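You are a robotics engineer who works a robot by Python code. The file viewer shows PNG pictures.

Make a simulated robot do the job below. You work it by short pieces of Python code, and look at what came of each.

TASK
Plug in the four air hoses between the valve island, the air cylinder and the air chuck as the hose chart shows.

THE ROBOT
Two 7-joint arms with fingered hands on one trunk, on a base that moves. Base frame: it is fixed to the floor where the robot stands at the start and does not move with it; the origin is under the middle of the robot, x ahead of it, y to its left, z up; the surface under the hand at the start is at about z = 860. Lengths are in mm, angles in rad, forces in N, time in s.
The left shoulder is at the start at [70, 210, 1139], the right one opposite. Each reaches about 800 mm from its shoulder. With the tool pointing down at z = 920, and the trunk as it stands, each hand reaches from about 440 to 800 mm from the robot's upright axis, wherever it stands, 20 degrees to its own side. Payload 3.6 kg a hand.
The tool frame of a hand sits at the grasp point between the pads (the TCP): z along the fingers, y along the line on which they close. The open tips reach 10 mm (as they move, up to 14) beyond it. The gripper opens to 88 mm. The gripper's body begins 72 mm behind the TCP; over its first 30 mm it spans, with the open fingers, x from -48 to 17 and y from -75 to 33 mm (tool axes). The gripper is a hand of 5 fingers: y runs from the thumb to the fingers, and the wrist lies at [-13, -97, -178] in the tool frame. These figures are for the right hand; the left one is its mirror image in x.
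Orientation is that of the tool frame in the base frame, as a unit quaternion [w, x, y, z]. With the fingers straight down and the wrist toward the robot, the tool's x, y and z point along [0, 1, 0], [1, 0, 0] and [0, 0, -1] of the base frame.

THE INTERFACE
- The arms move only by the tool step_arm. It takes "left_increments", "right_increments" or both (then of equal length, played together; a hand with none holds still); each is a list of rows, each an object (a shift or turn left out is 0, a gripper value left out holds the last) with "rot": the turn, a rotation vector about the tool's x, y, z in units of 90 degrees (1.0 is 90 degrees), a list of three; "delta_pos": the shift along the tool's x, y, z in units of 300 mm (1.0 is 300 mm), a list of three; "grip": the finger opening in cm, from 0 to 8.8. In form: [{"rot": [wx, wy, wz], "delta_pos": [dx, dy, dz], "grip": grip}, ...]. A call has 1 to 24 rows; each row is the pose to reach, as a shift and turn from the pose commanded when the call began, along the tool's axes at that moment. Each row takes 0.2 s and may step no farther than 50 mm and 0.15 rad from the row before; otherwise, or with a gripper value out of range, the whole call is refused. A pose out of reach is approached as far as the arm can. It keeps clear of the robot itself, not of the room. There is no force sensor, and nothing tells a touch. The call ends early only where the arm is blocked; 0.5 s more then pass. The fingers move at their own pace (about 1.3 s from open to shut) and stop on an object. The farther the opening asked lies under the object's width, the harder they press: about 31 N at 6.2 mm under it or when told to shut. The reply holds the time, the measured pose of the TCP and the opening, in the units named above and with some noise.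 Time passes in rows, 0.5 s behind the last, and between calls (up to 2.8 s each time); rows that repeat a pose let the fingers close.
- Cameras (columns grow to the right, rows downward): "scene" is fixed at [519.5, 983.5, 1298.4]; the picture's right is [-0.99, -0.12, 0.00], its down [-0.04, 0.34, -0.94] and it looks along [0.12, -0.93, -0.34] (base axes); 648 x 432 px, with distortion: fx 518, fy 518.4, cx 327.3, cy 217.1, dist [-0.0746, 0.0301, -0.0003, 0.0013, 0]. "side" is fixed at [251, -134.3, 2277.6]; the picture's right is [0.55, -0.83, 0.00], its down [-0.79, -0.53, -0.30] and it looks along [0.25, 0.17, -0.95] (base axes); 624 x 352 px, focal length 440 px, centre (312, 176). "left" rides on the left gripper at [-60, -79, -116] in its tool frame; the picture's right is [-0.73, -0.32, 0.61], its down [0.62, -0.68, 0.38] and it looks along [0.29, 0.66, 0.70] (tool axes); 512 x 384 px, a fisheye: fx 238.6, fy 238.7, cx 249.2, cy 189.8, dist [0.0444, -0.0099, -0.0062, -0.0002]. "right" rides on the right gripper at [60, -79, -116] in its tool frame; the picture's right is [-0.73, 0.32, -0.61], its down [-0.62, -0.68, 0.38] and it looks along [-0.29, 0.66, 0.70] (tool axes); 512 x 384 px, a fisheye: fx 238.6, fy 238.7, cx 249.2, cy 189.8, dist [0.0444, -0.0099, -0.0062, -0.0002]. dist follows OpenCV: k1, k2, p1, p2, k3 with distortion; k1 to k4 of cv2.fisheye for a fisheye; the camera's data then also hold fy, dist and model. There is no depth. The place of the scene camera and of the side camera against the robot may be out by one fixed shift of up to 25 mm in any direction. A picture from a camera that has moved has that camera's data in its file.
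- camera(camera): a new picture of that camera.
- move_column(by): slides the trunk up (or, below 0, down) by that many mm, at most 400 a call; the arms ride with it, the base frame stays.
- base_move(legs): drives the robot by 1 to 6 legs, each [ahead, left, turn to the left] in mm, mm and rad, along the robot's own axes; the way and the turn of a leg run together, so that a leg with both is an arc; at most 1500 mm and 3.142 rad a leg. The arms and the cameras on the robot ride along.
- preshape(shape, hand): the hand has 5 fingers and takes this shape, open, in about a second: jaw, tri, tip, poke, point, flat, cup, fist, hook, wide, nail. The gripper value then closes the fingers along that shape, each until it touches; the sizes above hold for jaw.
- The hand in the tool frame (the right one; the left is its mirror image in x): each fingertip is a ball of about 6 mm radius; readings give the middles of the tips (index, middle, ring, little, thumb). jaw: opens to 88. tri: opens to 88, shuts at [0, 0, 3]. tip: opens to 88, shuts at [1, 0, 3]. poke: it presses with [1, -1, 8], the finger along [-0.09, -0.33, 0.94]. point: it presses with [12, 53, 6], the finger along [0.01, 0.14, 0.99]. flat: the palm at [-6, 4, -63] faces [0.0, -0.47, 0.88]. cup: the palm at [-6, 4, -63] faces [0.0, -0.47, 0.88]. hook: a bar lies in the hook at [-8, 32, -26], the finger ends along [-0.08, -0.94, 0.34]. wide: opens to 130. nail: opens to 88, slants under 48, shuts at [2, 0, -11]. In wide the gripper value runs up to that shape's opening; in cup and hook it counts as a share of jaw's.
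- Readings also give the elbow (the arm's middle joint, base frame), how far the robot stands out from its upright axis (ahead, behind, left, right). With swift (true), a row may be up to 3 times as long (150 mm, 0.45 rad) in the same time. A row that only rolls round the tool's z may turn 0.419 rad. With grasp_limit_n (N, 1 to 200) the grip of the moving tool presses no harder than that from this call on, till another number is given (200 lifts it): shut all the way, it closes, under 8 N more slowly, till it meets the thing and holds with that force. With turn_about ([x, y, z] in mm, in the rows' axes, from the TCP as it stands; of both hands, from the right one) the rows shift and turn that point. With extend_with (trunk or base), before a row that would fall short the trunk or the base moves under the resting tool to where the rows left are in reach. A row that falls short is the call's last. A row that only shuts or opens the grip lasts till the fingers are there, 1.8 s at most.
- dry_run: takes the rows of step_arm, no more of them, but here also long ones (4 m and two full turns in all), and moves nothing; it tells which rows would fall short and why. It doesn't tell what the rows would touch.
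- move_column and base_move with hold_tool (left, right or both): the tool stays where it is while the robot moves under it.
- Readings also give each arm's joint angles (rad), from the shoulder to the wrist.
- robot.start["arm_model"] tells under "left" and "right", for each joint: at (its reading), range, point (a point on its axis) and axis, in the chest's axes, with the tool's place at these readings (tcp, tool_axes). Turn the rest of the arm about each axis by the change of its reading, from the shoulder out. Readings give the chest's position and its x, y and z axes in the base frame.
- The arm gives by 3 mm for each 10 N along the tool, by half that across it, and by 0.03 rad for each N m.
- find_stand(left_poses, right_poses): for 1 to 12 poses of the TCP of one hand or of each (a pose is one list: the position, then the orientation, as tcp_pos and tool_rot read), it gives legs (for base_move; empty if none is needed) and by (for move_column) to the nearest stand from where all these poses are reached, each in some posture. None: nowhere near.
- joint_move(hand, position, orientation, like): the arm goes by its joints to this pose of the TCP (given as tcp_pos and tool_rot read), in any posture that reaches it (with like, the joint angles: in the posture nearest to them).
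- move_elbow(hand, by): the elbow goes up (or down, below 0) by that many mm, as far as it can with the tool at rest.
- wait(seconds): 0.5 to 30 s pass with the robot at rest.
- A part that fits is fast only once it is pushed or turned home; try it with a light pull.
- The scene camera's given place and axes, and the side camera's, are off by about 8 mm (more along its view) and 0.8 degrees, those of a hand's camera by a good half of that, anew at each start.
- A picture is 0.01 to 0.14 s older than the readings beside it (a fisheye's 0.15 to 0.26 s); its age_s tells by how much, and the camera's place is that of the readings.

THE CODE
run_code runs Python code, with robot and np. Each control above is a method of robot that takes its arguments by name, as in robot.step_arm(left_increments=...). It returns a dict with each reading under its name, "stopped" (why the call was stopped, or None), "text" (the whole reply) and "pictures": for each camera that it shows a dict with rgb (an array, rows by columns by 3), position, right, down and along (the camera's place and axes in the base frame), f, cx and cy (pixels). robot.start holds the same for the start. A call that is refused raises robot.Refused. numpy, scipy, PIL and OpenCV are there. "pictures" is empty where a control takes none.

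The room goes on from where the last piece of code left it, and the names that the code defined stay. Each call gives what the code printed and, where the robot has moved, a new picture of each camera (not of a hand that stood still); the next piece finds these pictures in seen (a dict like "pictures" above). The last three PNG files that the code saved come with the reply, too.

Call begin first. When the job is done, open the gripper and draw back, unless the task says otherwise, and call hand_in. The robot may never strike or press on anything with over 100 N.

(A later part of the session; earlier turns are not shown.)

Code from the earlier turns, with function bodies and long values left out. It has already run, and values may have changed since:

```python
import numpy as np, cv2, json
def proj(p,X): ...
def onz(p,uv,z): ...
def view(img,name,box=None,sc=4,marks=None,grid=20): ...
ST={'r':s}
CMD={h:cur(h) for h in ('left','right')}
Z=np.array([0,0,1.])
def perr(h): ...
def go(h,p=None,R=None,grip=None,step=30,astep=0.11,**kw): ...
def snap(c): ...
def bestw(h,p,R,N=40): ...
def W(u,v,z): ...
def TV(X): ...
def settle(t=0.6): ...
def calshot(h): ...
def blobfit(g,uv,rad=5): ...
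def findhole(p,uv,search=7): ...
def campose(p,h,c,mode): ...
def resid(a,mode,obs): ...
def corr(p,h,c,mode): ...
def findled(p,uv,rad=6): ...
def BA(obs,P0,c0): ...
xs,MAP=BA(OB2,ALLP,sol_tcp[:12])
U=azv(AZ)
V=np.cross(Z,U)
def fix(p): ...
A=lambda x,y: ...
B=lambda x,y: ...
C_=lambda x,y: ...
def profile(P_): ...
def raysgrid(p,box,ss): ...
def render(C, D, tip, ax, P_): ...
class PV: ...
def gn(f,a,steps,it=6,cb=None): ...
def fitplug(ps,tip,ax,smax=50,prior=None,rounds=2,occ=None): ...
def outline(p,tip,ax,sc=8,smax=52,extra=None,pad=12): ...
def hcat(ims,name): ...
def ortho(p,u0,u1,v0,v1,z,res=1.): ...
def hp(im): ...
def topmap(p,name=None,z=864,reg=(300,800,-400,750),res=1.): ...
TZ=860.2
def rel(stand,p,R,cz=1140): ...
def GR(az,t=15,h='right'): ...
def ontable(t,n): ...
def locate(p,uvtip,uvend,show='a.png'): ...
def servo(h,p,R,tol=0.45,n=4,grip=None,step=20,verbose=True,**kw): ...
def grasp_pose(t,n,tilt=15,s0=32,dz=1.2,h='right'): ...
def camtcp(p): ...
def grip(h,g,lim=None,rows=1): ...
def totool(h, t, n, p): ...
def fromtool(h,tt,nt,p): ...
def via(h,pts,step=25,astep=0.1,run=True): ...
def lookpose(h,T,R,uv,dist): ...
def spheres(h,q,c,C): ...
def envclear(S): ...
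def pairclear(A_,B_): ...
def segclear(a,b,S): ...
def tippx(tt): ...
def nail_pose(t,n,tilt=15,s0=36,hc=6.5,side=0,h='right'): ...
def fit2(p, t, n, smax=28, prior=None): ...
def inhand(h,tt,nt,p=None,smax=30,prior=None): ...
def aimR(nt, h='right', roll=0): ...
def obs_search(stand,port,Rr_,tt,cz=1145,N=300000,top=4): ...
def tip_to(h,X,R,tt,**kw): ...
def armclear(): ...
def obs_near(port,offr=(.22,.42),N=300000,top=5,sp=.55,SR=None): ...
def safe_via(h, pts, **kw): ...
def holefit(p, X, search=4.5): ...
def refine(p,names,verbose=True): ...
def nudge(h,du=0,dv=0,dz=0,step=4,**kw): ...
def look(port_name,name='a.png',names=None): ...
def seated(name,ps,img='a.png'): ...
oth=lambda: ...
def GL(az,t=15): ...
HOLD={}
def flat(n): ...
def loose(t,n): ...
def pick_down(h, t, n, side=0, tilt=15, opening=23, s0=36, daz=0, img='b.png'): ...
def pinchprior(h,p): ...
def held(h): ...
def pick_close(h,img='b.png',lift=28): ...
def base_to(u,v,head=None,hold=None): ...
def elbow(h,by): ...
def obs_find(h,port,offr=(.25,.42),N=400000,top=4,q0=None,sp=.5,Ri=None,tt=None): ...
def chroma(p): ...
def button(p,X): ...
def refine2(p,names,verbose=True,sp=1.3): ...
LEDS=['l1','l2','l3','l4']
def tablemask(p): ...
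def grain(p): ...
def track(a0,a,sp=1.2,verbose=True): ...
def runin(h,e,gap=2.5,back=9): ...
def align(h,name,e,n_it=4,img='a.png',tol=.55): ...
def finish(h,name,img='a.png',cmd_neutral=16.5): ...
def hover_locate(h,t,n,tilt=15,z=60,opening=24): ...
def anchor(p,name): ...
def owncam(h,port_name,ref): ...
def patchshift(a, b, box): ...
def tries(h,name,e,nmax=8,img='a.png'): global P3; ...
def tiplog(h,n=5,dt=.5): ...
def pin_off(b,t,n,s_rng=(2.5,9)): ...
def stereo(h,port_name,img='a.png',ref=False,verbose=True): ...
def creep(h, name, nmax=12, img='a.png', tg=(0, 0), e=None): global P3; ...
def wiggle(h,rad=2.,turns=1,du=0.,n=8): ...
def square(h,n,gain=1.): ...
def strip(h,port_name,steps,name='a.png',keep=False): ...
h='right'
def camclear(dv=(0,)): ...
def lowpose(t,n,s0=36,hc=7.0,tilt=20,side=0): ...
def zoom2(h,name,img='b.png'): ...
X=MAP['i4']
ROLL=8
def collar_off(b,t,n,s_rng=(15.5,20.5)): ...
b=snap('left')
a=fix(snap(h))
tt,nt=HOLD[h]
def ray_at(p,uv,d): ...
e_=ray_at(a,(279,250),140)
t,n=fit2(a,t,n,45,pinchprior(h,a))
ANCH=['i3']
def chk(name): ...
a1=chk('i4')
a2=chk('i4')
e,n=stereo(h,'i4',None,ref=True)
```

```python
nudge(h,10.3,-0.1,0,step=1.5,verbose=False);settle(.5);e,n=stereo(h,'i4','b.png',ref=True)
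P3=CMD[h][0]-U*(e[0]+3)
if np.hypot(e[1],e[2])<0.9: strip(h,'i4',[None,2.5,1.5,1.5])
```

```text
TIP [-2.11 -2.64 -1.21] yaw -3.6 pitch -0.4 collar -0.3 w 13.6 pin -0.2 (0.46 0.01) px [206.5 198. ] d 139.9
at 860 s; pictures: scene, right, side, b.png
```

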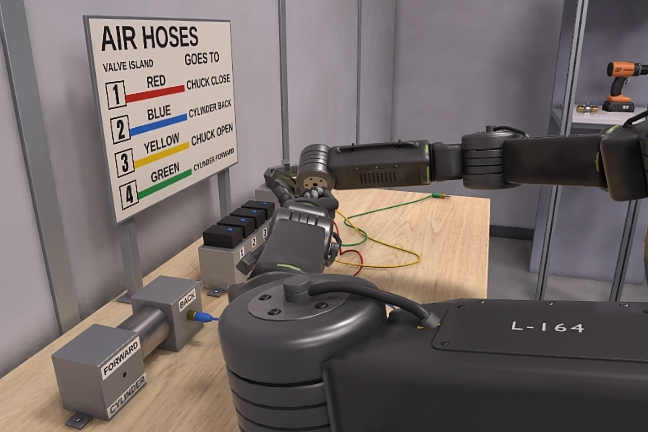

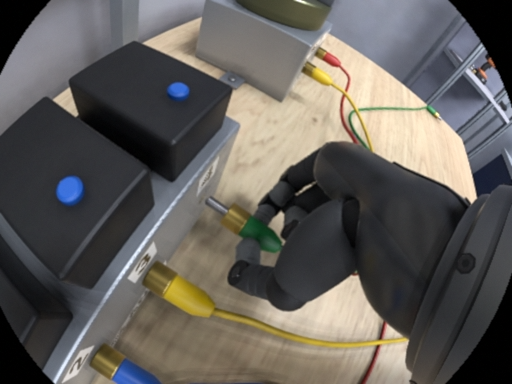

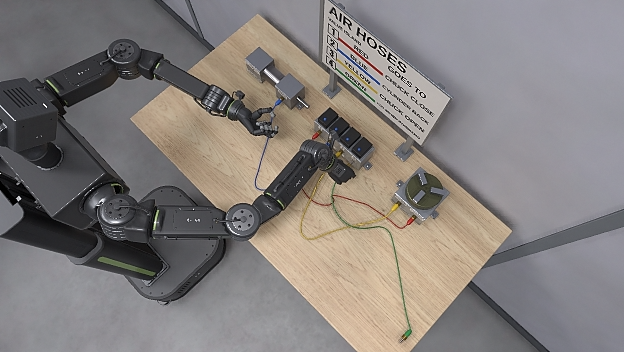

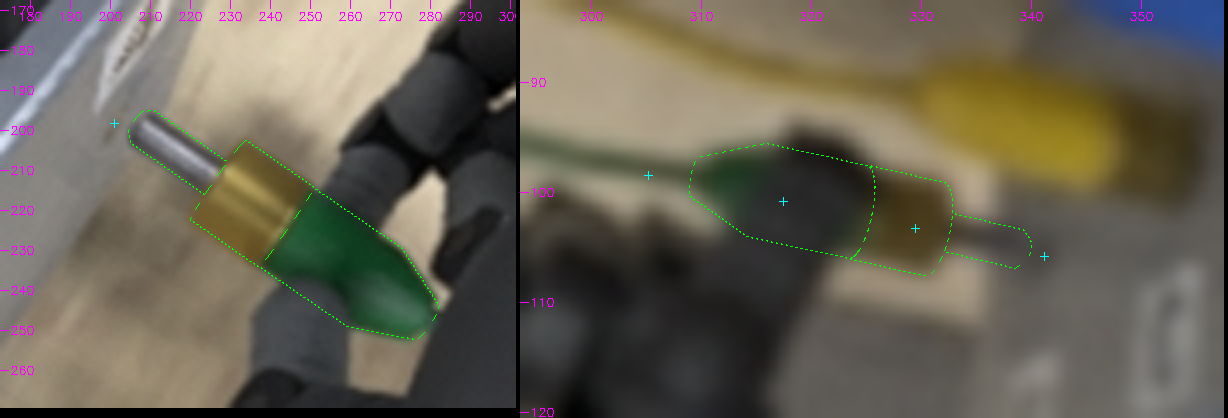

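```python
for i in range(3):
    settle(1.0);e,n=stereo(h,'i4','b.png',ref=True);print(ST['r']['right_opening'],np.array(ST['r']['right_fingertips'])[[0,4]].tolist(),TV(perr(h)[0]))
```

```text
TIP [-2.3  -2.68 -1.3 ] yaw -3.8 pitch -0.6 collar -0.2 w 13.6 pin 0.0 (0.47 0.01) px [206.7 198.1] d 139.9
7.0 [[2.3, 8.1, -10.0], [4.0, -12.0, -10.0]] [ 0.23 -0.05  0.56]
TIP [-2.34 -2.7  -1.29] yaw -3.8 pitch -0.5 collar -0.1 w 13.6 pin 0.2 (0.48 0.00) px [206.8 198.1] d 139.9
7.0 [[2.3, 8.1, -10.0], [4.0, -12.0, -10.0]] [ 0.23 -0.05  0.56]
TIP [-2.75 -0.73 -0.97] yaw -1.4 pitch 0.2 collar 0.1 w 13.6 pin 0.1 (0.46 0.01) px [205.6 200.7] d 138.7
7.2 [[2.3, 8.1, -10.0], [1.4, -12.7, -11.0]] [ 0.23 -0.05  0.56]
at 863 s; pictures: scene, side, b.png
```

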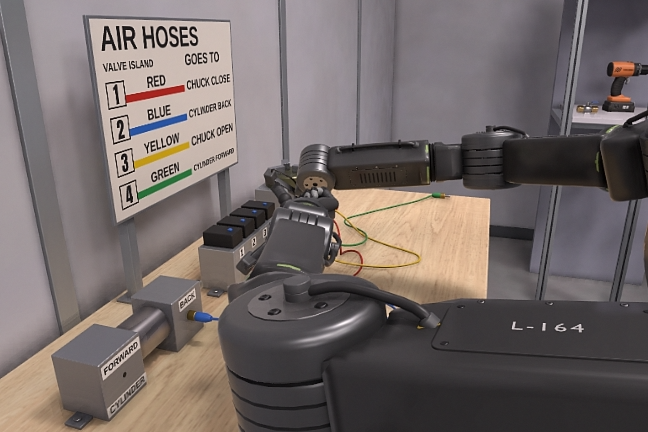

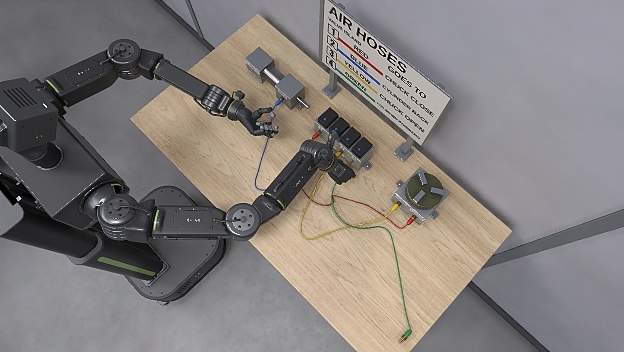

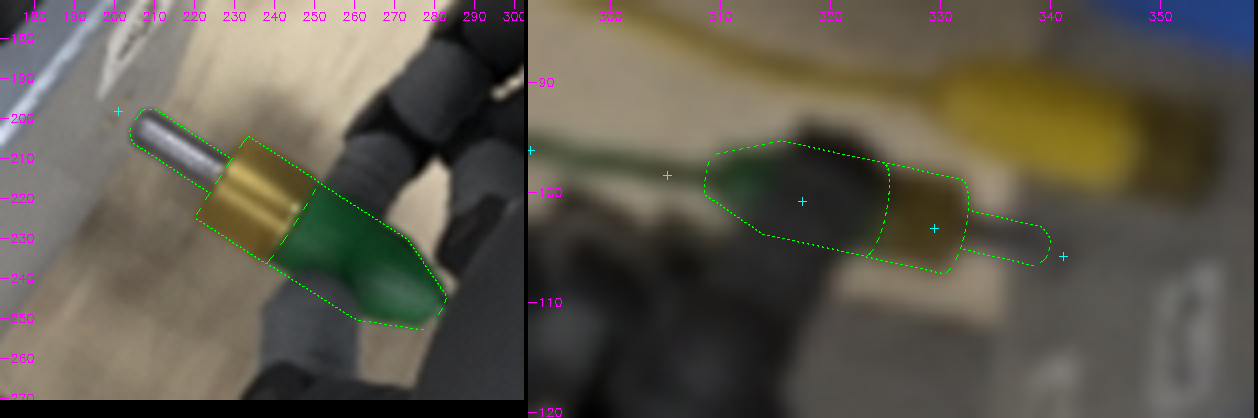

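```python
for i in range(6):
    nudge(h,np.clip(-1.6-e[0],-1,1),-e[1]*.8,-e[2]*.8,step=1,verbose=False);e,n=stereo(h,'i4','b.png',ref=True)
    if np.hypot(e[1],e[2])<0.55:
        P3=CMD[h][0]-U*(e[0]+3);strip(h,'i4',[None,(1.5-e[0],-e[1]*.5,-e[2]*.5),1.5]);break
```

```text
TIP [-2.82 -0.04 -0.96] yaw 0.3 pitch -0.3 collar 0.1 w 13.6 pin 0.1 (0.42 0.01) px [205.1 202. ] d 138.5
TIP [-1.55  0.33 -1.05] yaw -0.1 pitch -0.7 collar 0.4 w 13.6 pin 0.1 (0.38 0.02) px [205.4 202.1] d 138.7
TIP [-0.9   0.05  0.71] yaw 0.2 pitch 0.1 collar 0.3 w 13.6 pin 0.2 (0.35 0.02) px [205.3 202. ] d 138.3
TIP [-0.21 -1.37  1.23] yaw -2.5 pitch -0.6 collar -0.5 w 13.6 pin -0.4 (0.35 0.02) px [205.9 198.8] d 139.0
TIP [-1.35 -0.62  0.1 ] yaw -3.0 pitch -1.4 collar -0.3 w 13.6 pin -0.1 (0.40 0.01) px [206.3 199. ] d 139.2
TIP [-1.34 -0.89 -0.41] yaw -3.1 pitch -1.4 collar -0.3 w 13.6 pin -0.2 (0.41 0.01) px [206.4 199. ] d 139.3
at 867 s; pictures: scene, side, b.png
```

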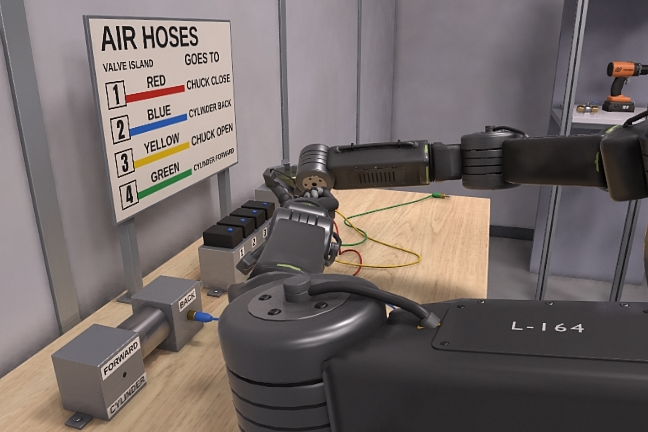

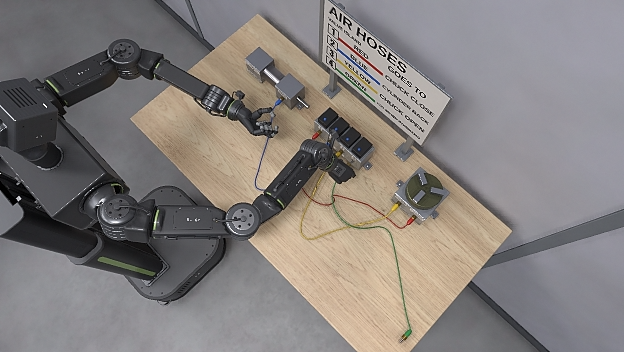

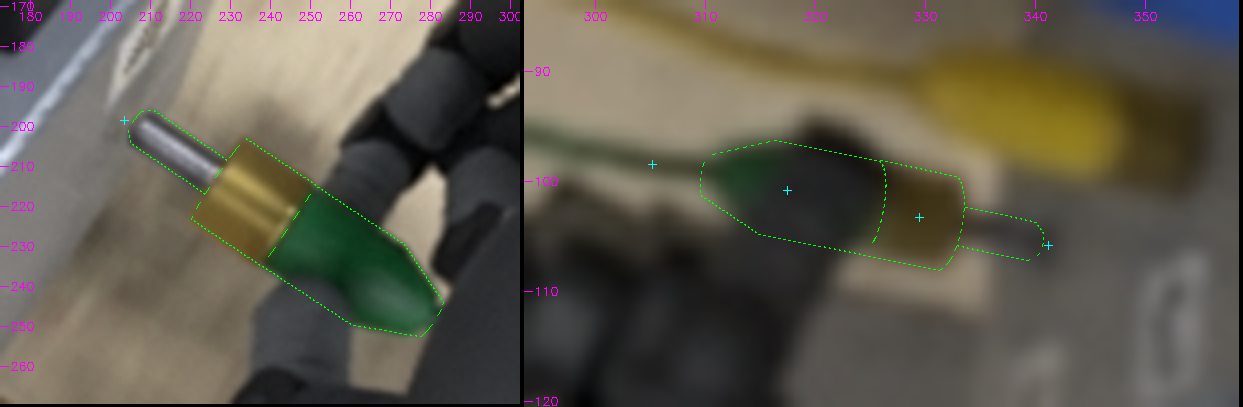

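```python
P3=CMD[h][0]-U*(e[0]+3)
strip(h,'i4',[None,(2.3,0.4,0.2),1.3])
zoom2(h,'i4')
```

```text
cmd U -1.3 lag 1.3 err [ 0.53 -1.91  1.09] open 7.7
cmd U 1.0 lag 0.2 err [ 0.56 -0.57  0.89] open 7.5
cmd U 2.3 lag -0.2 err [ 0.05 -0.43 -0.61] open 7.8
at 869 s; pictures: scene, side, a.png, b.png
```

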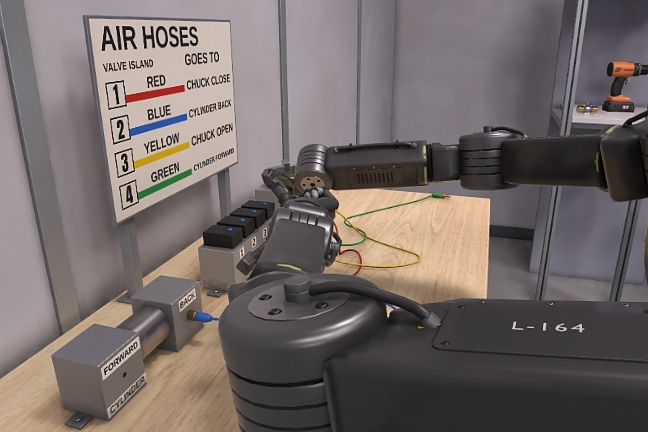

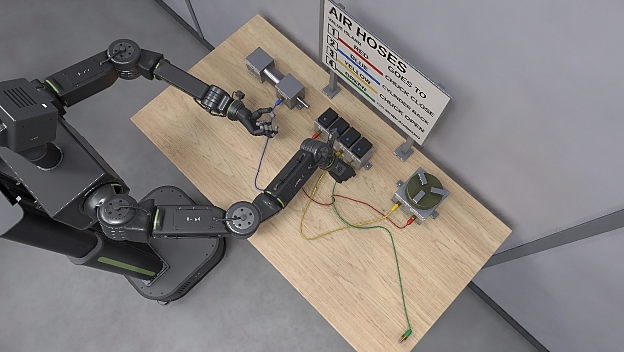

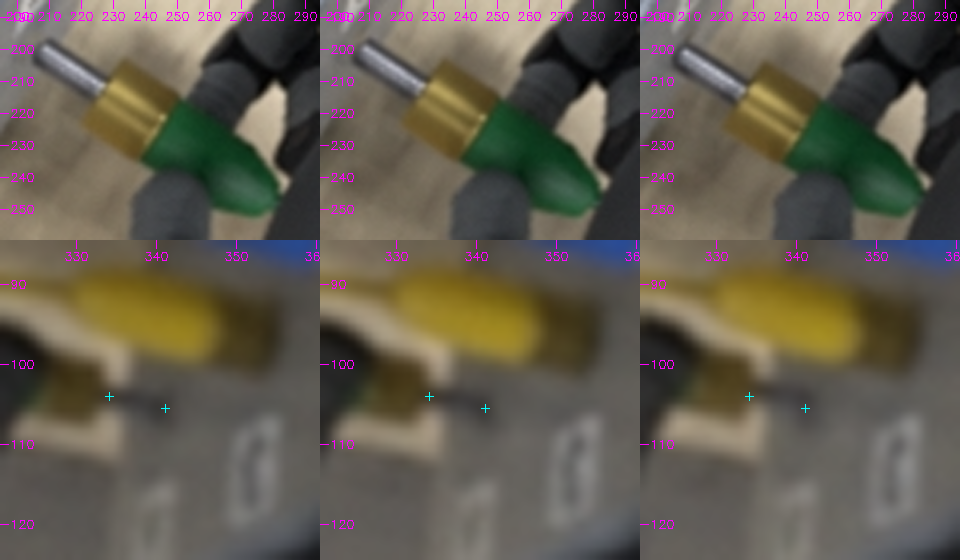

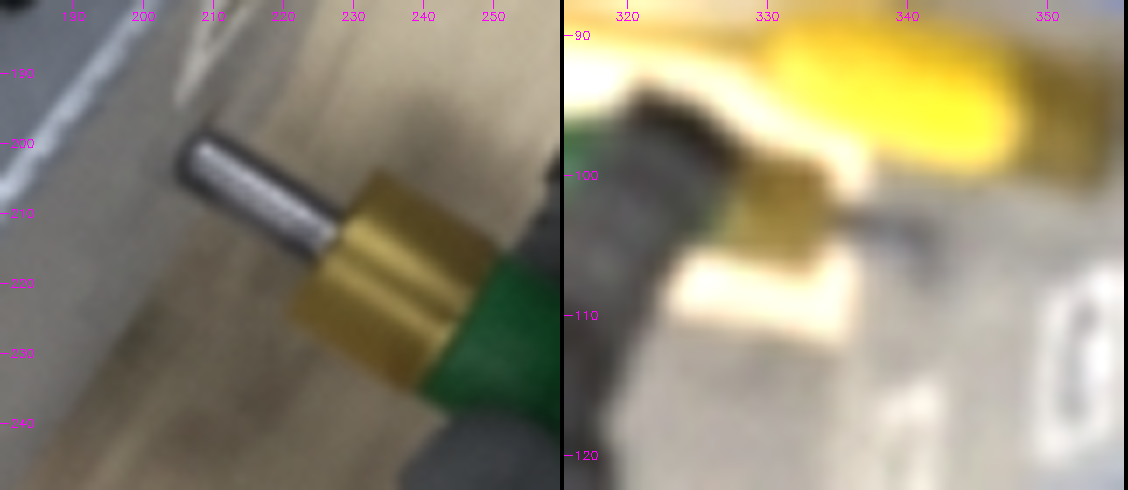

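```python
strip(h,'i4',[(1.5,0,0.2),1.5])
zoom2(h,'i4')
```

```text
cmd U 3.8 lag -0.7 err [-0.41 -2.27  0.39] open 8.0
cmd U 5.3 lag -1.8 err [-1.55 -2.61 -0.11] open 7.8
at 870 s; pictures: scene, side, a.png, b.png
```

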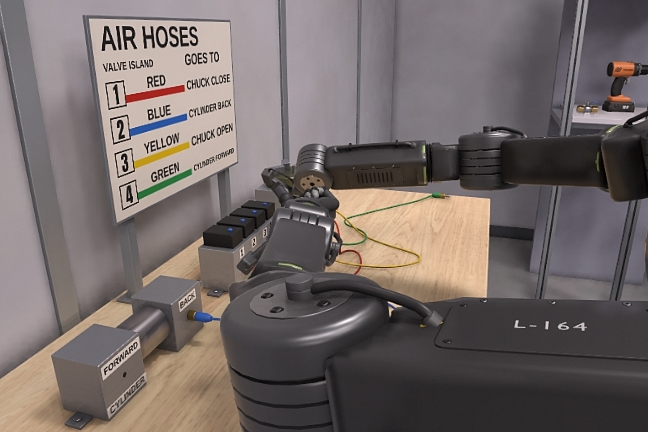

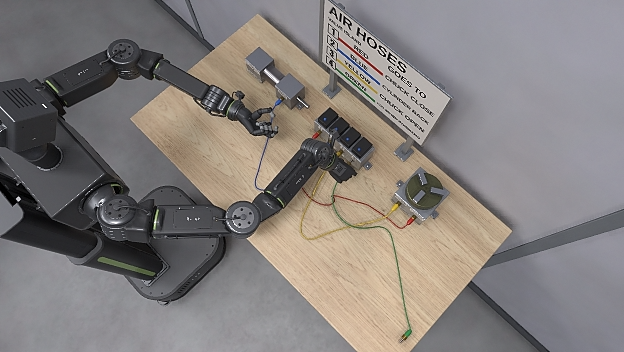

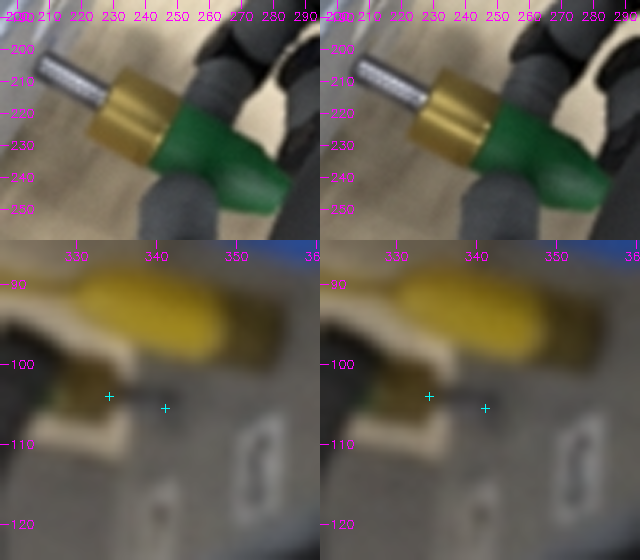

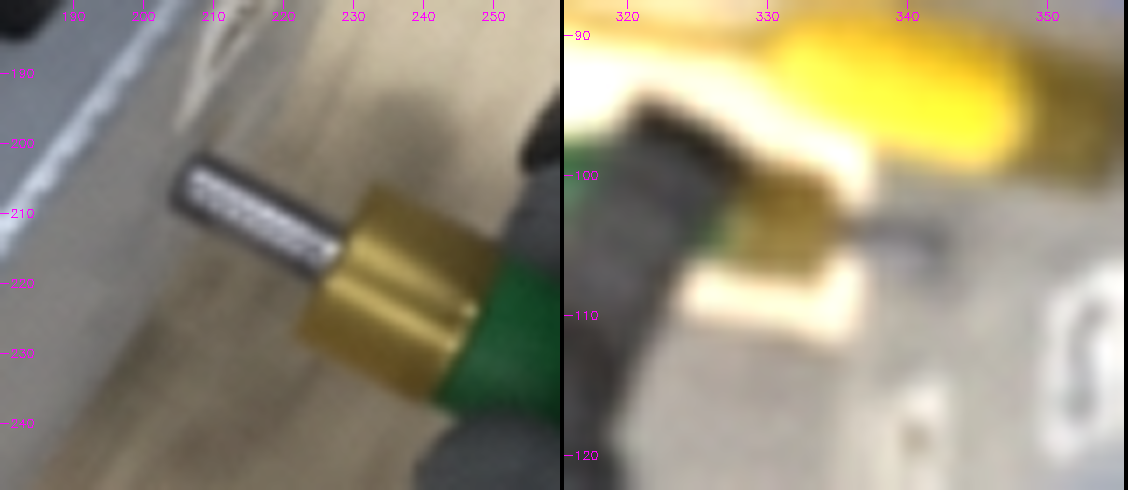

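```python
nudge(h,-8,0,0,step=2,verbose=False);nudge(h,-28,-2,-0.6,step=4,verbose=False);nudge(h,4,0,0,step=2,verbose=False);settle()
i=held(h)
e,n=stereo(h,'i4','a.png')
runin(h,e,19,4);settle();a1=chk('i4');e,n=stereo(h,'i4',None,ref=True)
nudge(h,7,0,0,step=1.5,verbose=False);settle();a2=chk('i4');e,n=stereo(h,'i4',None,ref=True)
hcat([view(a['rgb'],None,(160,160,240,230),9,proj(a,[X,X-U*10,X-U*20,X+V*5,X-V*5]),10) for a in (a1,a2)],'b.png')
```

```text
in hand tip [35.31  3.48 -1.23] px [206.75 199.22] yaw 9.1 pitch 20.8 finger offs [[9.7, 2.1], [-10.9, 1.7]] open 8.1
right 552 res [('i4', [-0.0, -0.1]), ('l3', [-0.1, 0.3]), ('l4', [0.1, 0.0])] shift [-1.6   0.37 -0.32] rot [ 0.06  0.04 -0.03]
   anchors [array([-0.8 ,  0.12])]
left 553 res [('i4', [0.1, -0.1])] shift [-0.82 -0.51  0.64] rot [-0.04  0.   -0.05]
TIP [-27.02  -1.12  -0.75] yaw -3.6 pitch -2.0 collar 0.0 w 13.6 pin -0.0 (0.47 0.02) px [206.7 199.2] d 139.0
reading [-0.73 -0.36  0.18] LED [-0.46 -0.56  0.72] ['l3', 'l4'] anchor [array([0.68, 0.44])] hole px (array([-1.59,  0.7 ]), np.float64(0.05789725402183916))
TIP [-20.12   1.98   0.71] yaw 0.9 pitch -1.3 collar 0.4 w 13.6 pin 0.7 (0.44 0.02) px [205.3 203.2] d 137.9
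reading [-0.77 -0.1  -0.45] LED [-0.55 -0.39  0.75] ['l3', 'l4'] anchor [array([0.8 , 0.28])] hole px (array([-0.6 , -1.16]), np.float64(0.1384613154168334))
TIP [-13.03   1.94   1.04] yaw 0.6 pitch -0.5 collar 0.3 w 13.6 pin 0.5 (0.50 0.02) px [205.3 202.5] d 137.7
at 880 s; pictures: scene, right, side, a.png, b.png
```

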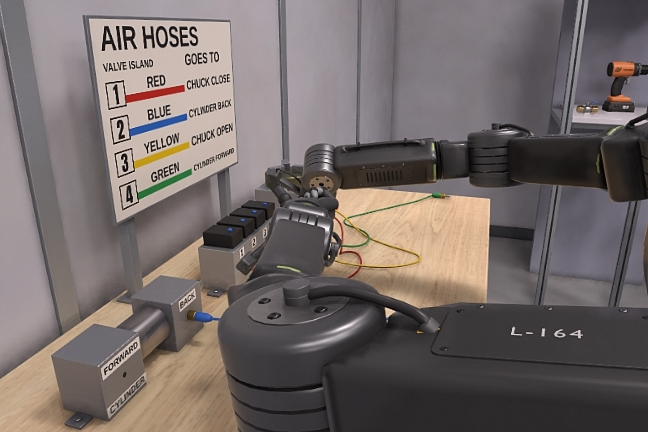

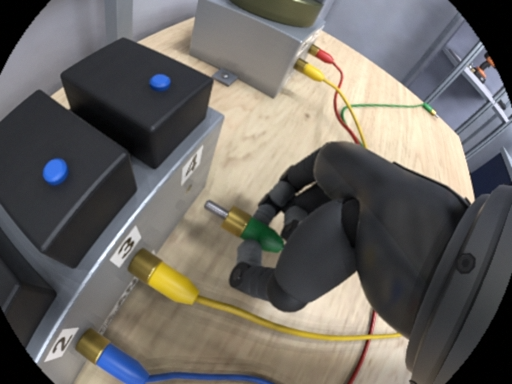

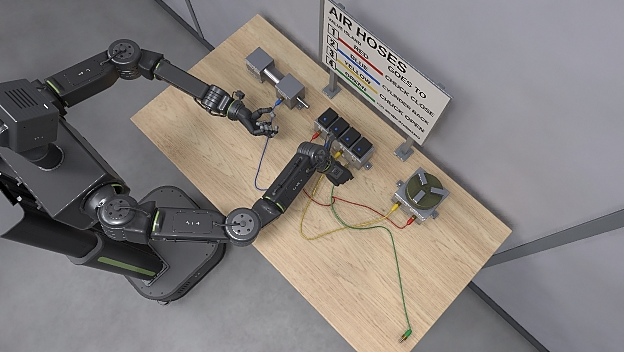

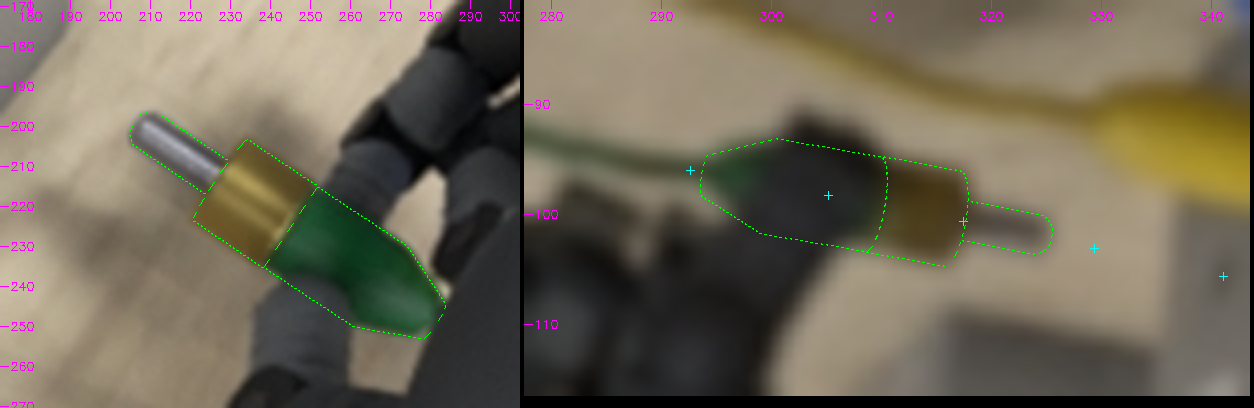

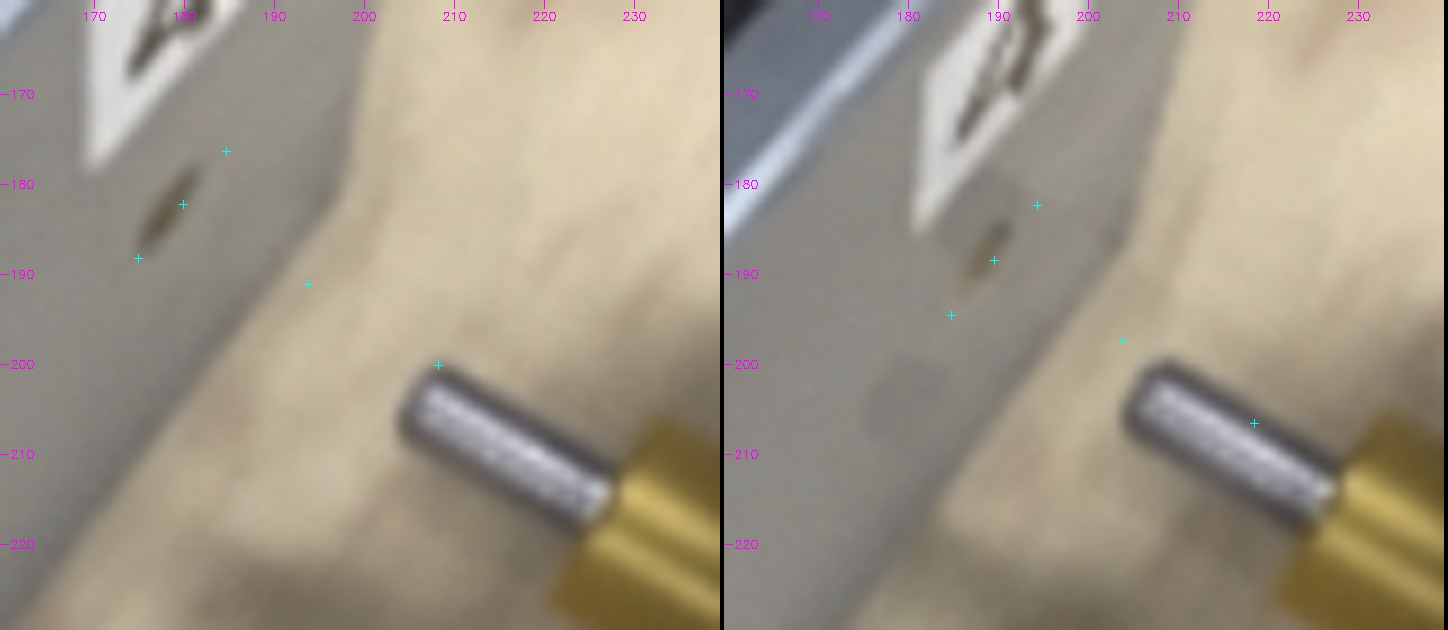

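```python
gR=GR(15,20);c=W(640,108,TZ+6.8);gp=c-gR@np.array([2,0,-11.])
print(bestw(h,gp,gR)[0])
nudge(h,-25,0,0,step=6,verbose=False)
ok=via(h,[(gp+Z*32,gR),(gp+Z*8,gR)],step=8)
if ok:
    go(h,gp,gR,step=2);grip(h,22,200,2);settle(.5)
    g3=fix(snap(h));t,n=fromtool(h,*HOLD[h],g3);t[2]=TZ+7;t3,n3=fit2(g3,t,flat(n),40,loose);print(TV(t3),totool(h,t3,n3,g3))
    hcat([view(g3['rgb'],None,(170,160,320,310),5,None,10),outline(g3,t3,n3,5,pad=25)],'a.png')
```

```text
0.5275417810969686
right at [651.4  -6.7 863.8] err [ 0.51 -0.27 -0.18] [-0.02 -0.06 -0.07] open 8.0 q [ 1.15  1.08 -1.36  1.23  0.73 -1.04  1.84]
right at [651.5  -7.2 855.6] err [ 0.61 -0.77 -0.38] [ 0.09 -0.05 -0.05] open 8.0 q [ 1.14  1.07 -1.36  1.22  0.72 -1.03  1.85]
grip None 21.0 [[2.5, 16.9, -9.7], [-7.6, -2.6, -40.2], [2.1, -17.8, -10.5]] err [ 0.65 -0.77 -0.38]
[673.95 114.87 865.77] (array([33.74,  1.1 ,  1.84]), array([0.9 , 0.12, 0.41]))
at 887 s; pictures: scene, right, side, a.png
```

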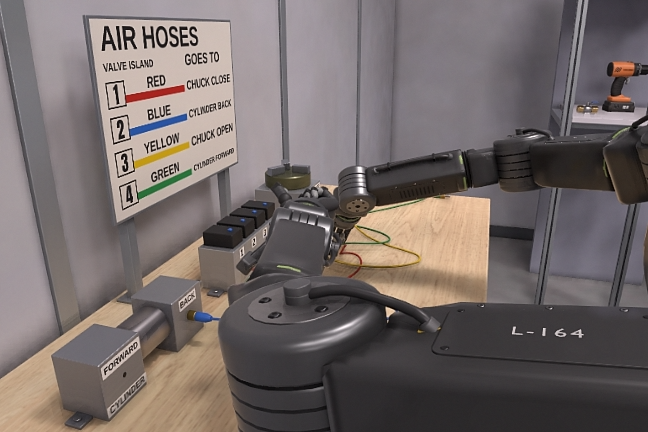

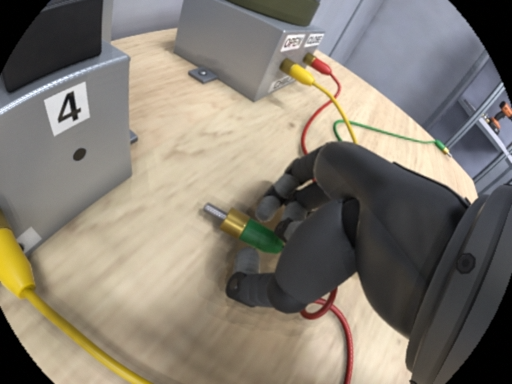

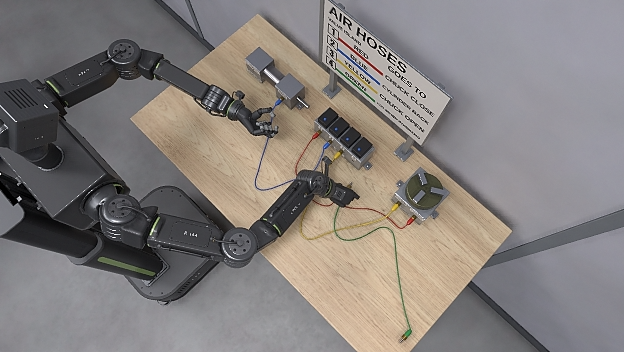

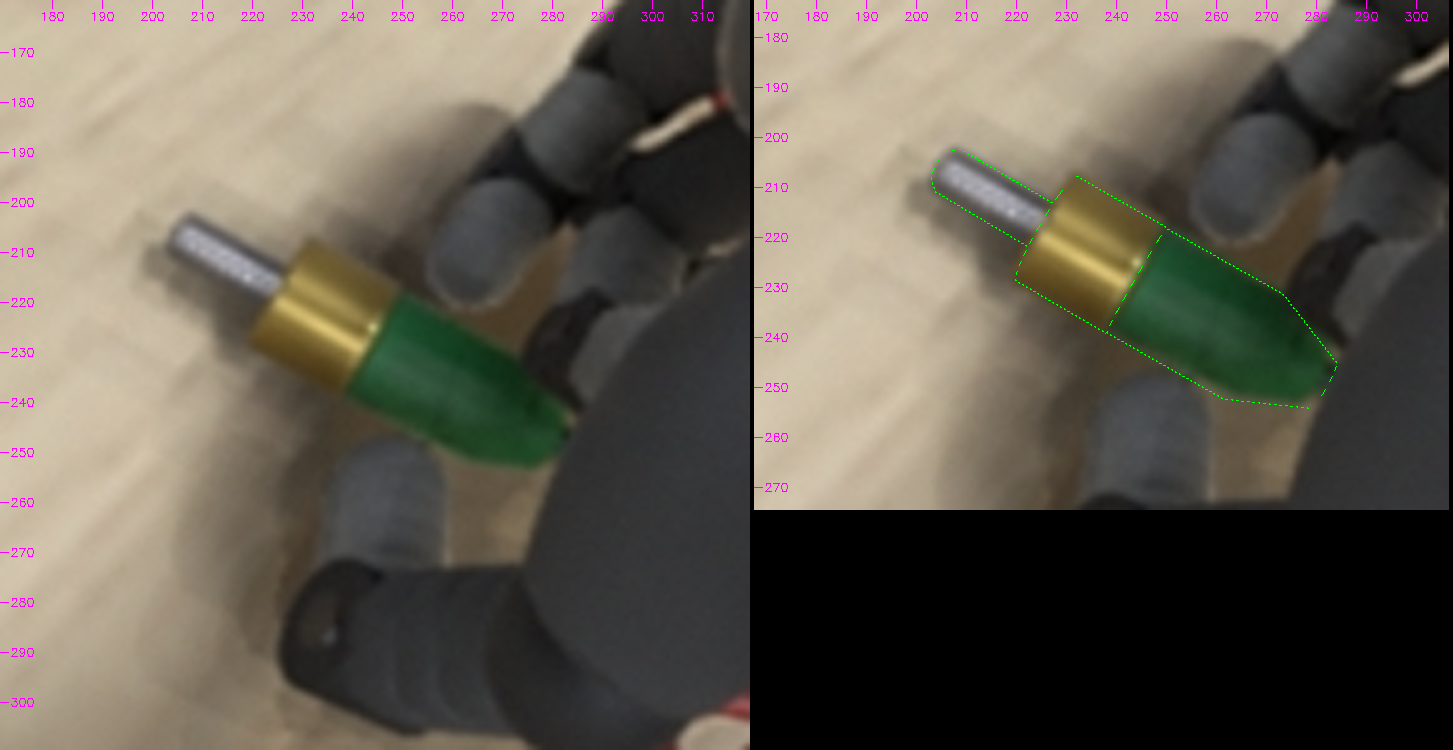

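```python
az3=np.degrees(np.arctan2(n3@V,n3@U));print(az3)
a_,b_=totool(h,t3,n3,g3);pc,Rc=CMD[h];tc=pc+Rc@a_
gR=GR(az3-3,20);c=tc-flat(n3)*36.3;c[2]=TZ+7.5;gp=c-gR@np.array([2,0,-11.])
go(h,gp,gR,step=1.5,astep=.04,verbose=False);go(h,gp-Z*3.2,gR,step=1.5)
g3=fix(snap(h));t3,n3=fit2(g3,t3,n3,40,loose);HOLD[h]=totool(h,t3,n3,g3);print(HOLD[h]);HOLD['ims']=[outline(g3,t3,n3,4,pad=30)]
pick_close(h)
```

```text
8.098258531448296
right at [648.8  -3.7 856.3] err [-0.   -0.04  2.82] [ 0.08 -0.17 -0.04] open 21.3 q [ 1.16  1.02 -1.39  1.2   0.69 -1.16  2.01]
(array([33.58, -2.91,  2.03]), array([0.91, 0.03, 0.41]))
grip None 11.1 [[2.8, 8.5, -11.1], [-7.6, -3.0, -41.7], [2.1, -13.8, -11.3]] err [ 0.29 -1.62  1.32]
in hand tip [34.19 -2.99  1.78] px [200.99 210.19] yaw -2.7 pitch 24.6 finger offs [[9.9, 2.1], [-12.4, 1.1]] open 9.2
grip None 8.7 [[3.3, 8.5, -10.1], [-6.4, -3.0, -46.2], [2.3, -13.8, -10.8]] err [-1.   -1.24  1.22]
in hand tip [34.13 -2.5   1.66] px [201.54 209.58] yaw -0.1 pitch 23.2 finger offs [[10.9, 1.3], [-11.4, 1.0]] open 8.7
at 892 s; pictures: scene, right, side, b.png
```

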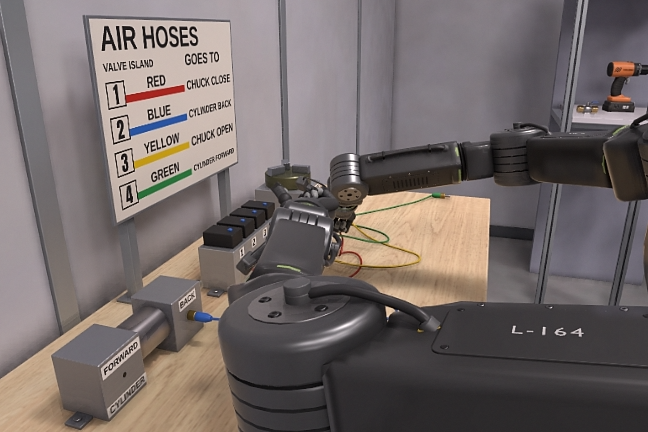

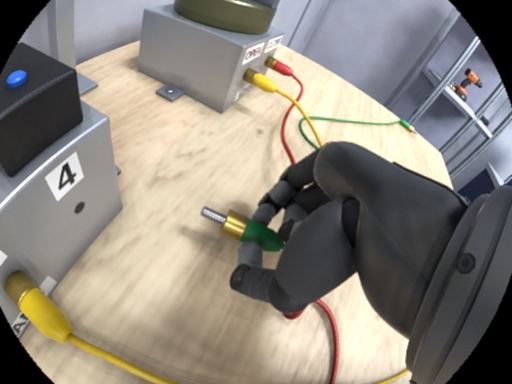

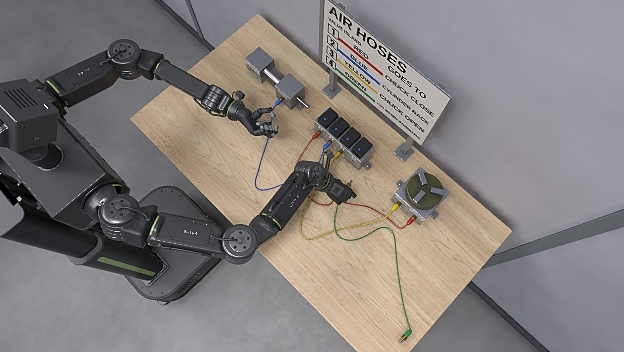

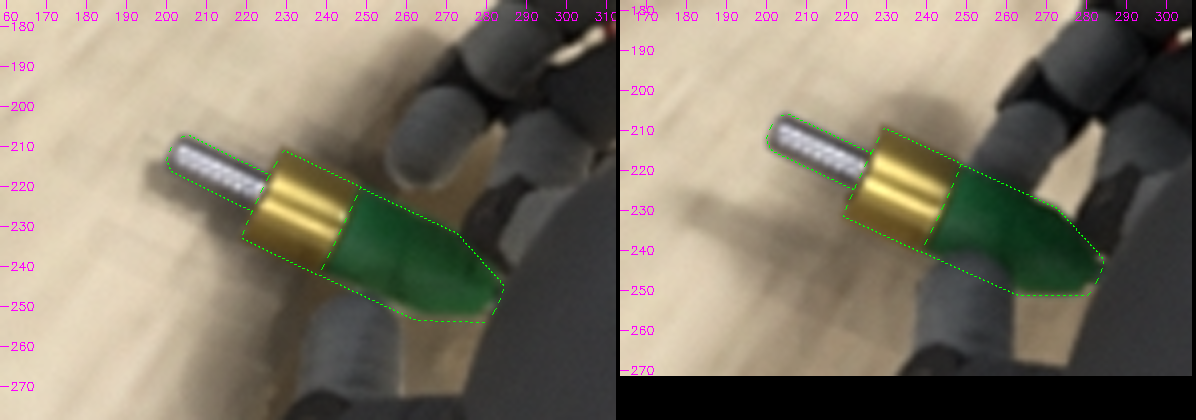

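```python
tt,nt=HOLD[h];Ri=aimR(nt,h,ROLL)
via(h,[(X-U*50-V*15-Ri@tt+Z*5,Ri),(X-U*45-Ri@tt,Ri)],step=8)
grip(h,0,11,2);i=held(h);tt,nt=HOLD[h];Ri=aimR(nt,h,ROLL);tip_to(h,X-U*33,Ri,tt,step=3,astep=.02);settle()
e,n=stereo(h,'i4','a.png')
if np.degrees(np.arccos(n@U))>1.6:
    square(h,n,0.7);settle();e,n=stereo(h,'i4','a.png')
for k in range(3):
    settle(1);e_,n_=stereo(h,'i4',None,ref=True)
```

```text
right at [661.4  42.9 892.8] err [ 0.43 -0.2   2.21] [ 0.13  0.12 -0.01] open 8.6 q [ 1.19  1.03 -1.3   1.33  0.78 -1.32  2.13]
grip None 8.6 [[3.3, 8.5, -10.1], [-6.3, -3.1, -47.9], [2.6, -13.1, -11.5]] err [ 0.54 -0.    2.31]
in hand tip [33.99 -3.34  1.58] px [201.15 210.75] yaw -3.0 pitch 24.3 finger offs [[10.1, 2.1], [-11.5, 0.7]] open 8.6
right at [673.3  42.  891.8] err [0.11 0.26 1.75] [ 0.13 -0.3  -0.19] open 8.1 q [ 1.2   0.98 -1.3   1.27  0.76 -1.33  2.17]
right 565 res [('i4', [-0.0, -0.1]), ('l4', [0.0, 0.2])] shift [-1.44  0.27  0.82] rot [ 0.02  0.02 -0.01]
   anchors [array([-0.8 ,  0.12])]
left 566 res [('i4', [0.1, -0.1])] shift [-0.93 -0.58  0.74] rot [-0.05  0.   -0.06]
TIP [-34.56   0.97   3.81] yaw 0.2 pitch 2.1 collar 0.3 w 13.6 pin 0.5 (0.41 0.03) px [201.  210.4] d 136.8
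turn by [-0.    1.44 -0.17]
right at [672.6  40.4 891.1] err [-0.26 -1.49  0.25] [-0.18 -0.17  0.04] open 8.0 q [ 1.2   0.97 -1.3   1.25  0.76 -1.35  2.15]
right 567 res [('i4', [-0.0, -0.1]), ('l4', [-0.0, 0.3])] shift [-1.51  0.78  1.18] rot [ 0.04  0.01 -0.02]
   anchors [array([-0.92,  0.12])]
left 568 res [('i4', [0.1, -0.1])] shift [-0.88 -0.54  0.67] rot [-0.04  0.   -0.05]
TIP [-34.89   0.81   2.96] yaw 2.6 pitch 1.1 collar 0.3 w 13.6 pin 0.3 (0.40 0.03) px [200.7 211.8] d 136.7
TIP [-35.1    1.27   3.61] yaw 2.6 pitch 1.2 collar 0.4 w 13.6 pin 0.3 (0.40 0.03) px [200.6 211.8] d 136.7
TIP [-35.15   1.3    3.69] yaw 2.7 pitch 1.4 collar 0.3 w 13.6 pin 0.2 (0.40 0.03) px [200.7 211.8] d 136.6
TIP [-35.14   1.3    3.68] yaw 2.5 pitch 1.2 collar 0.2 w 13.6 pin 0.2 (0.40 0.03) px [200.7 211.8] d 136.6
at 901 s; pictures: scene, right, side, a.png
```

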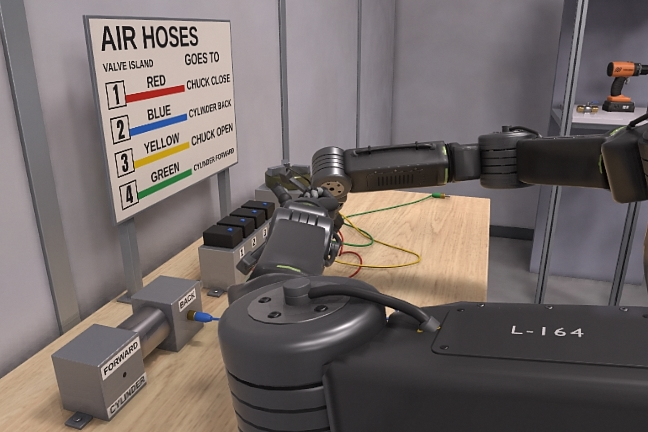

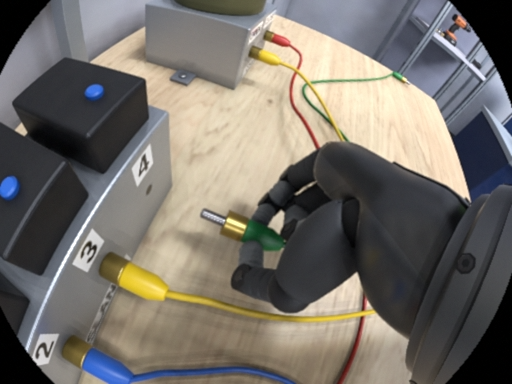

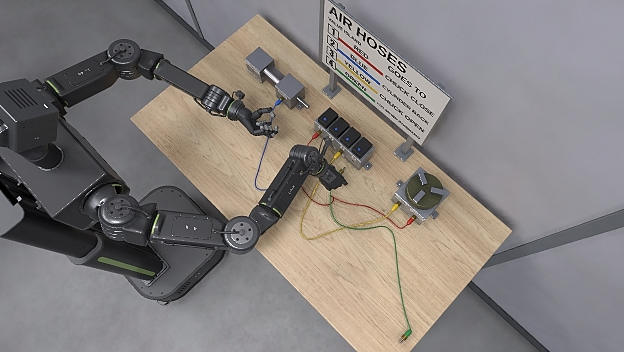

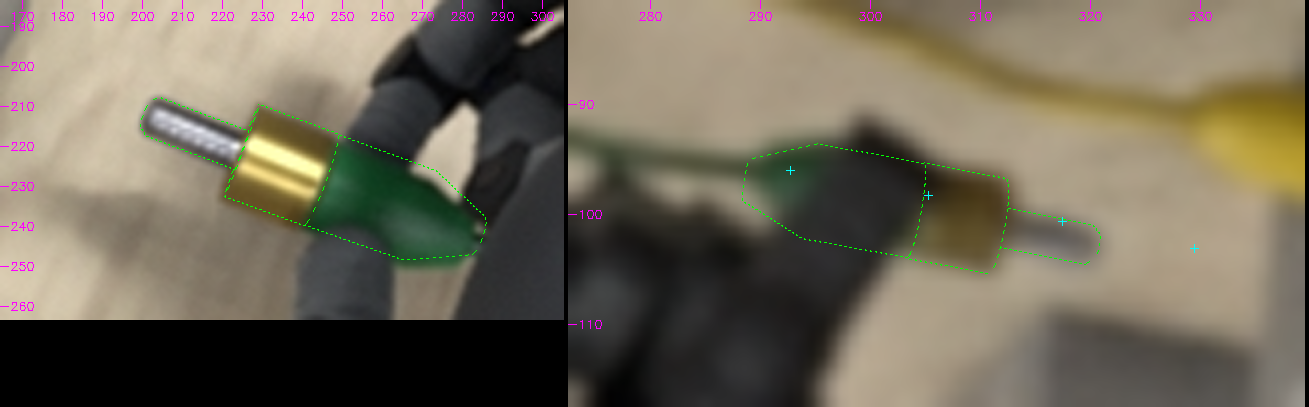

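```python
runin(h,e,19,9);settle();a1=chk('i4');e1,n=stereo(h,'i4',None,ref=True)
nudge(h,7,0,0,step=1.5,verbose=False);settle();a2=chk('i4');e2,n=stereo(h,'i4','a.png',ref=True)
def lineview(a):
    hf=holefit(a,X,4);t,n=fromtool(h,*HOLD[h],a);uv=proj(a,[t+U*s for s in (0,4,8,12,16,20,24)])
    d=(uv[-1]-uv[0]);d/=np.linalg.norm(d);off=np.cross(d,hf[0]-uv[0])*np.linalg.norm(X-a['position'])/238.6
    print('hole off the line of advance, mm (+ = hole to the right)',round(float(off),2));return view(a['rgb'],None,(160,165,240,235),9,np.r_[uv,[hf[0]]],10)
hcat([lineview(a) for a in (a1,a2)],'b.png')
```

```text
reading [0.96 0.56 0.44] LED [0.99 0.25 0.2 ] ['l3', 'l4'] anchor [array([-0.84, -0.4 ])] hole px (array([1.86, 0.33]), np.float64(0.07288365326755862))
TIP [-17.97   0.4    0.19] yaw 2.8 pitch 1.5 collar 0.0 w 13.6 pin 0.2 (0.47 0.02) px [200.6 211.9] d 136.6
reading [ 0.6  -0.14  1.4 ] LED [0.81 0.12 0.3 ] ['l3', 'l4'] anchor [array([-0.4 , -0.24])] hole px None
TIP [-11.21   0.29   0.16] yaw 3.0 pitch 1.4 collar -0.1 w 13.6 pin 0.4 (0.46 0.03) px [200.6 212.1] d 136.8
hole off the line of advance, mm (+ = hole to the right) 0.42
Traceback (most recent call last):
  File "code179", line 7, in <module>
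    hcat([lineview(a) for a in (a1,a2)],'b.png')
          ~~~~~~~~^^^
  File "code179", line 5, in lineview
    d=(uv[-1]-uv[0]);d/=np.linalg.norm(d);off=np.cross(d,hf[0]-uv[0])*np.linalg.norm(X-a['position'])/238.6
                                                         ~~^^^
TypeError: 'NoneType' object is not subscriptable
at 906 s; pictures: scene, right, side, a.png
```

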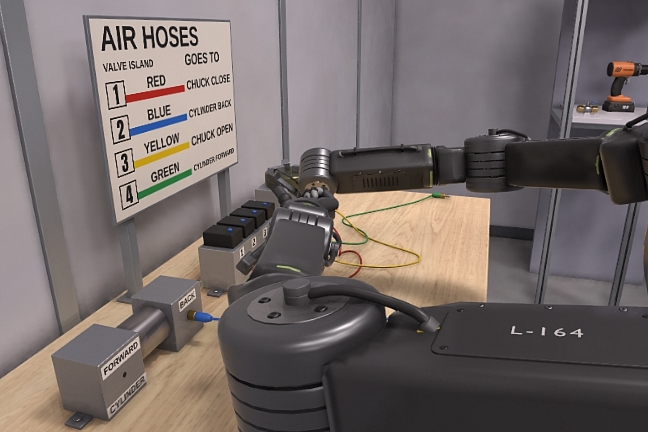

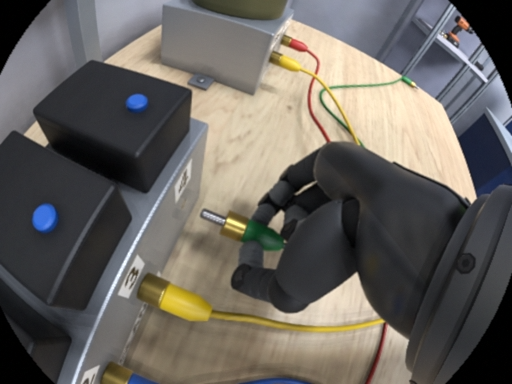

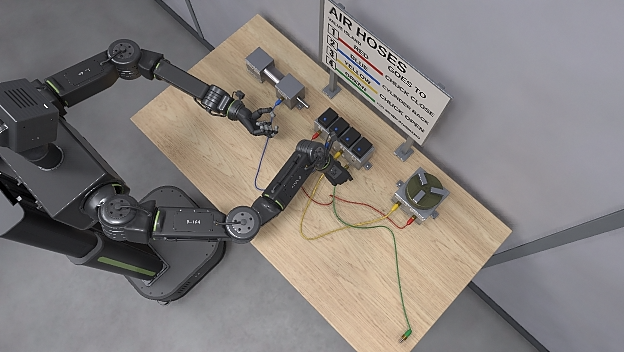

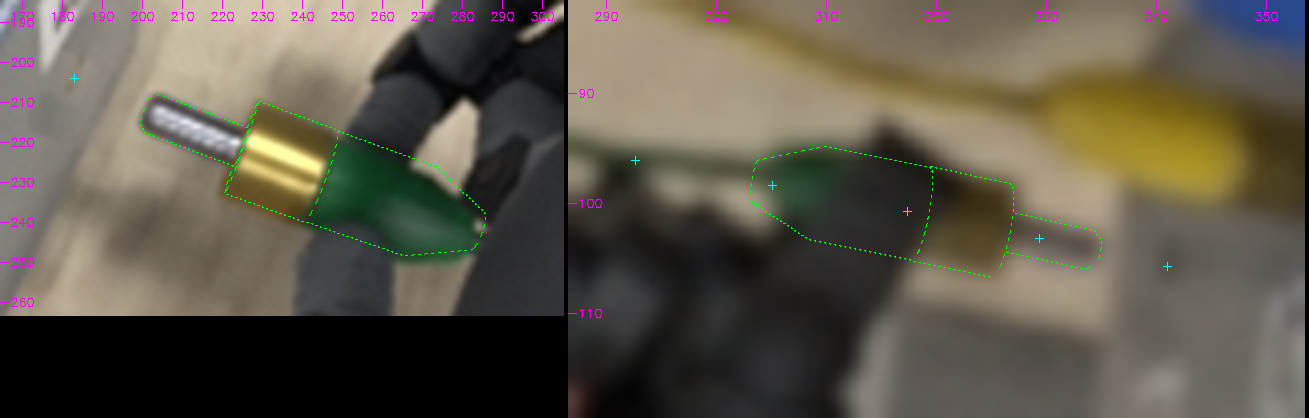

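```python
nudge(h,-24,0,0,step=4,verbose=False);square(h,n,0.85);nudge(h,4,0,0,step=2,verbose=False);settle()
e,n=stereo(h,'i4',None)
runin(h,e,20,6);settle();a1=chk('i4');e1,n=stereo(h,'i4','a.png',ref=True)
hcat([lineview(a1)],'b.png')
```

```text
turn by [ 0.    1.16 -2.57]
right at [671.6  42.3 888.9] err [ 0.   -0.45  0.36] [0.1  0.03 0.04] open 8.3 q [ 1.27  0.95 -1.4   1.22  0.82 -1.37  2.19]
right 581 res [('i4', [-0.1, -0.1]), ('l4', [0.1, 0.2])] shift [-1.65  0.1   0.81] rot [ 0.    0.03 -0.01]
   anchors [array([-0.8 ,  0.12])]
left 582 res [('i4', [0.1, -0.0])] shift [-1.03 -0.55  0.56] rot [-0.04  0.01 -0.06]
TIP [-31.68  -1.99   0.63] yaw -5.1 pitch 1.7 collar 0.1 w 13.6 pin -0.3 (0.47 0.02) px [200.9 209.8] d 137.2
reading [-0.26  1.51 -0.02] LED [-0.12  1.16 -0.67] ['l3', 'l4'] anchor [array([ 0.4 , -1.44])] hole px (array([ 0.4, -2.4]), np.float64(0.05204138754392906))
TIP [-20.13   1.24  -0.54] yaw -5.2 pitch 1.5 collar -0.0 w 13.6 pin -0.3 (0.48 0.01) px [200.9 209.7] d 137.1
hole off the line of advance, mm (+ = hole to the right) 1.28
at 913 s; pictures: scene, right, side, a.png, b.png
```

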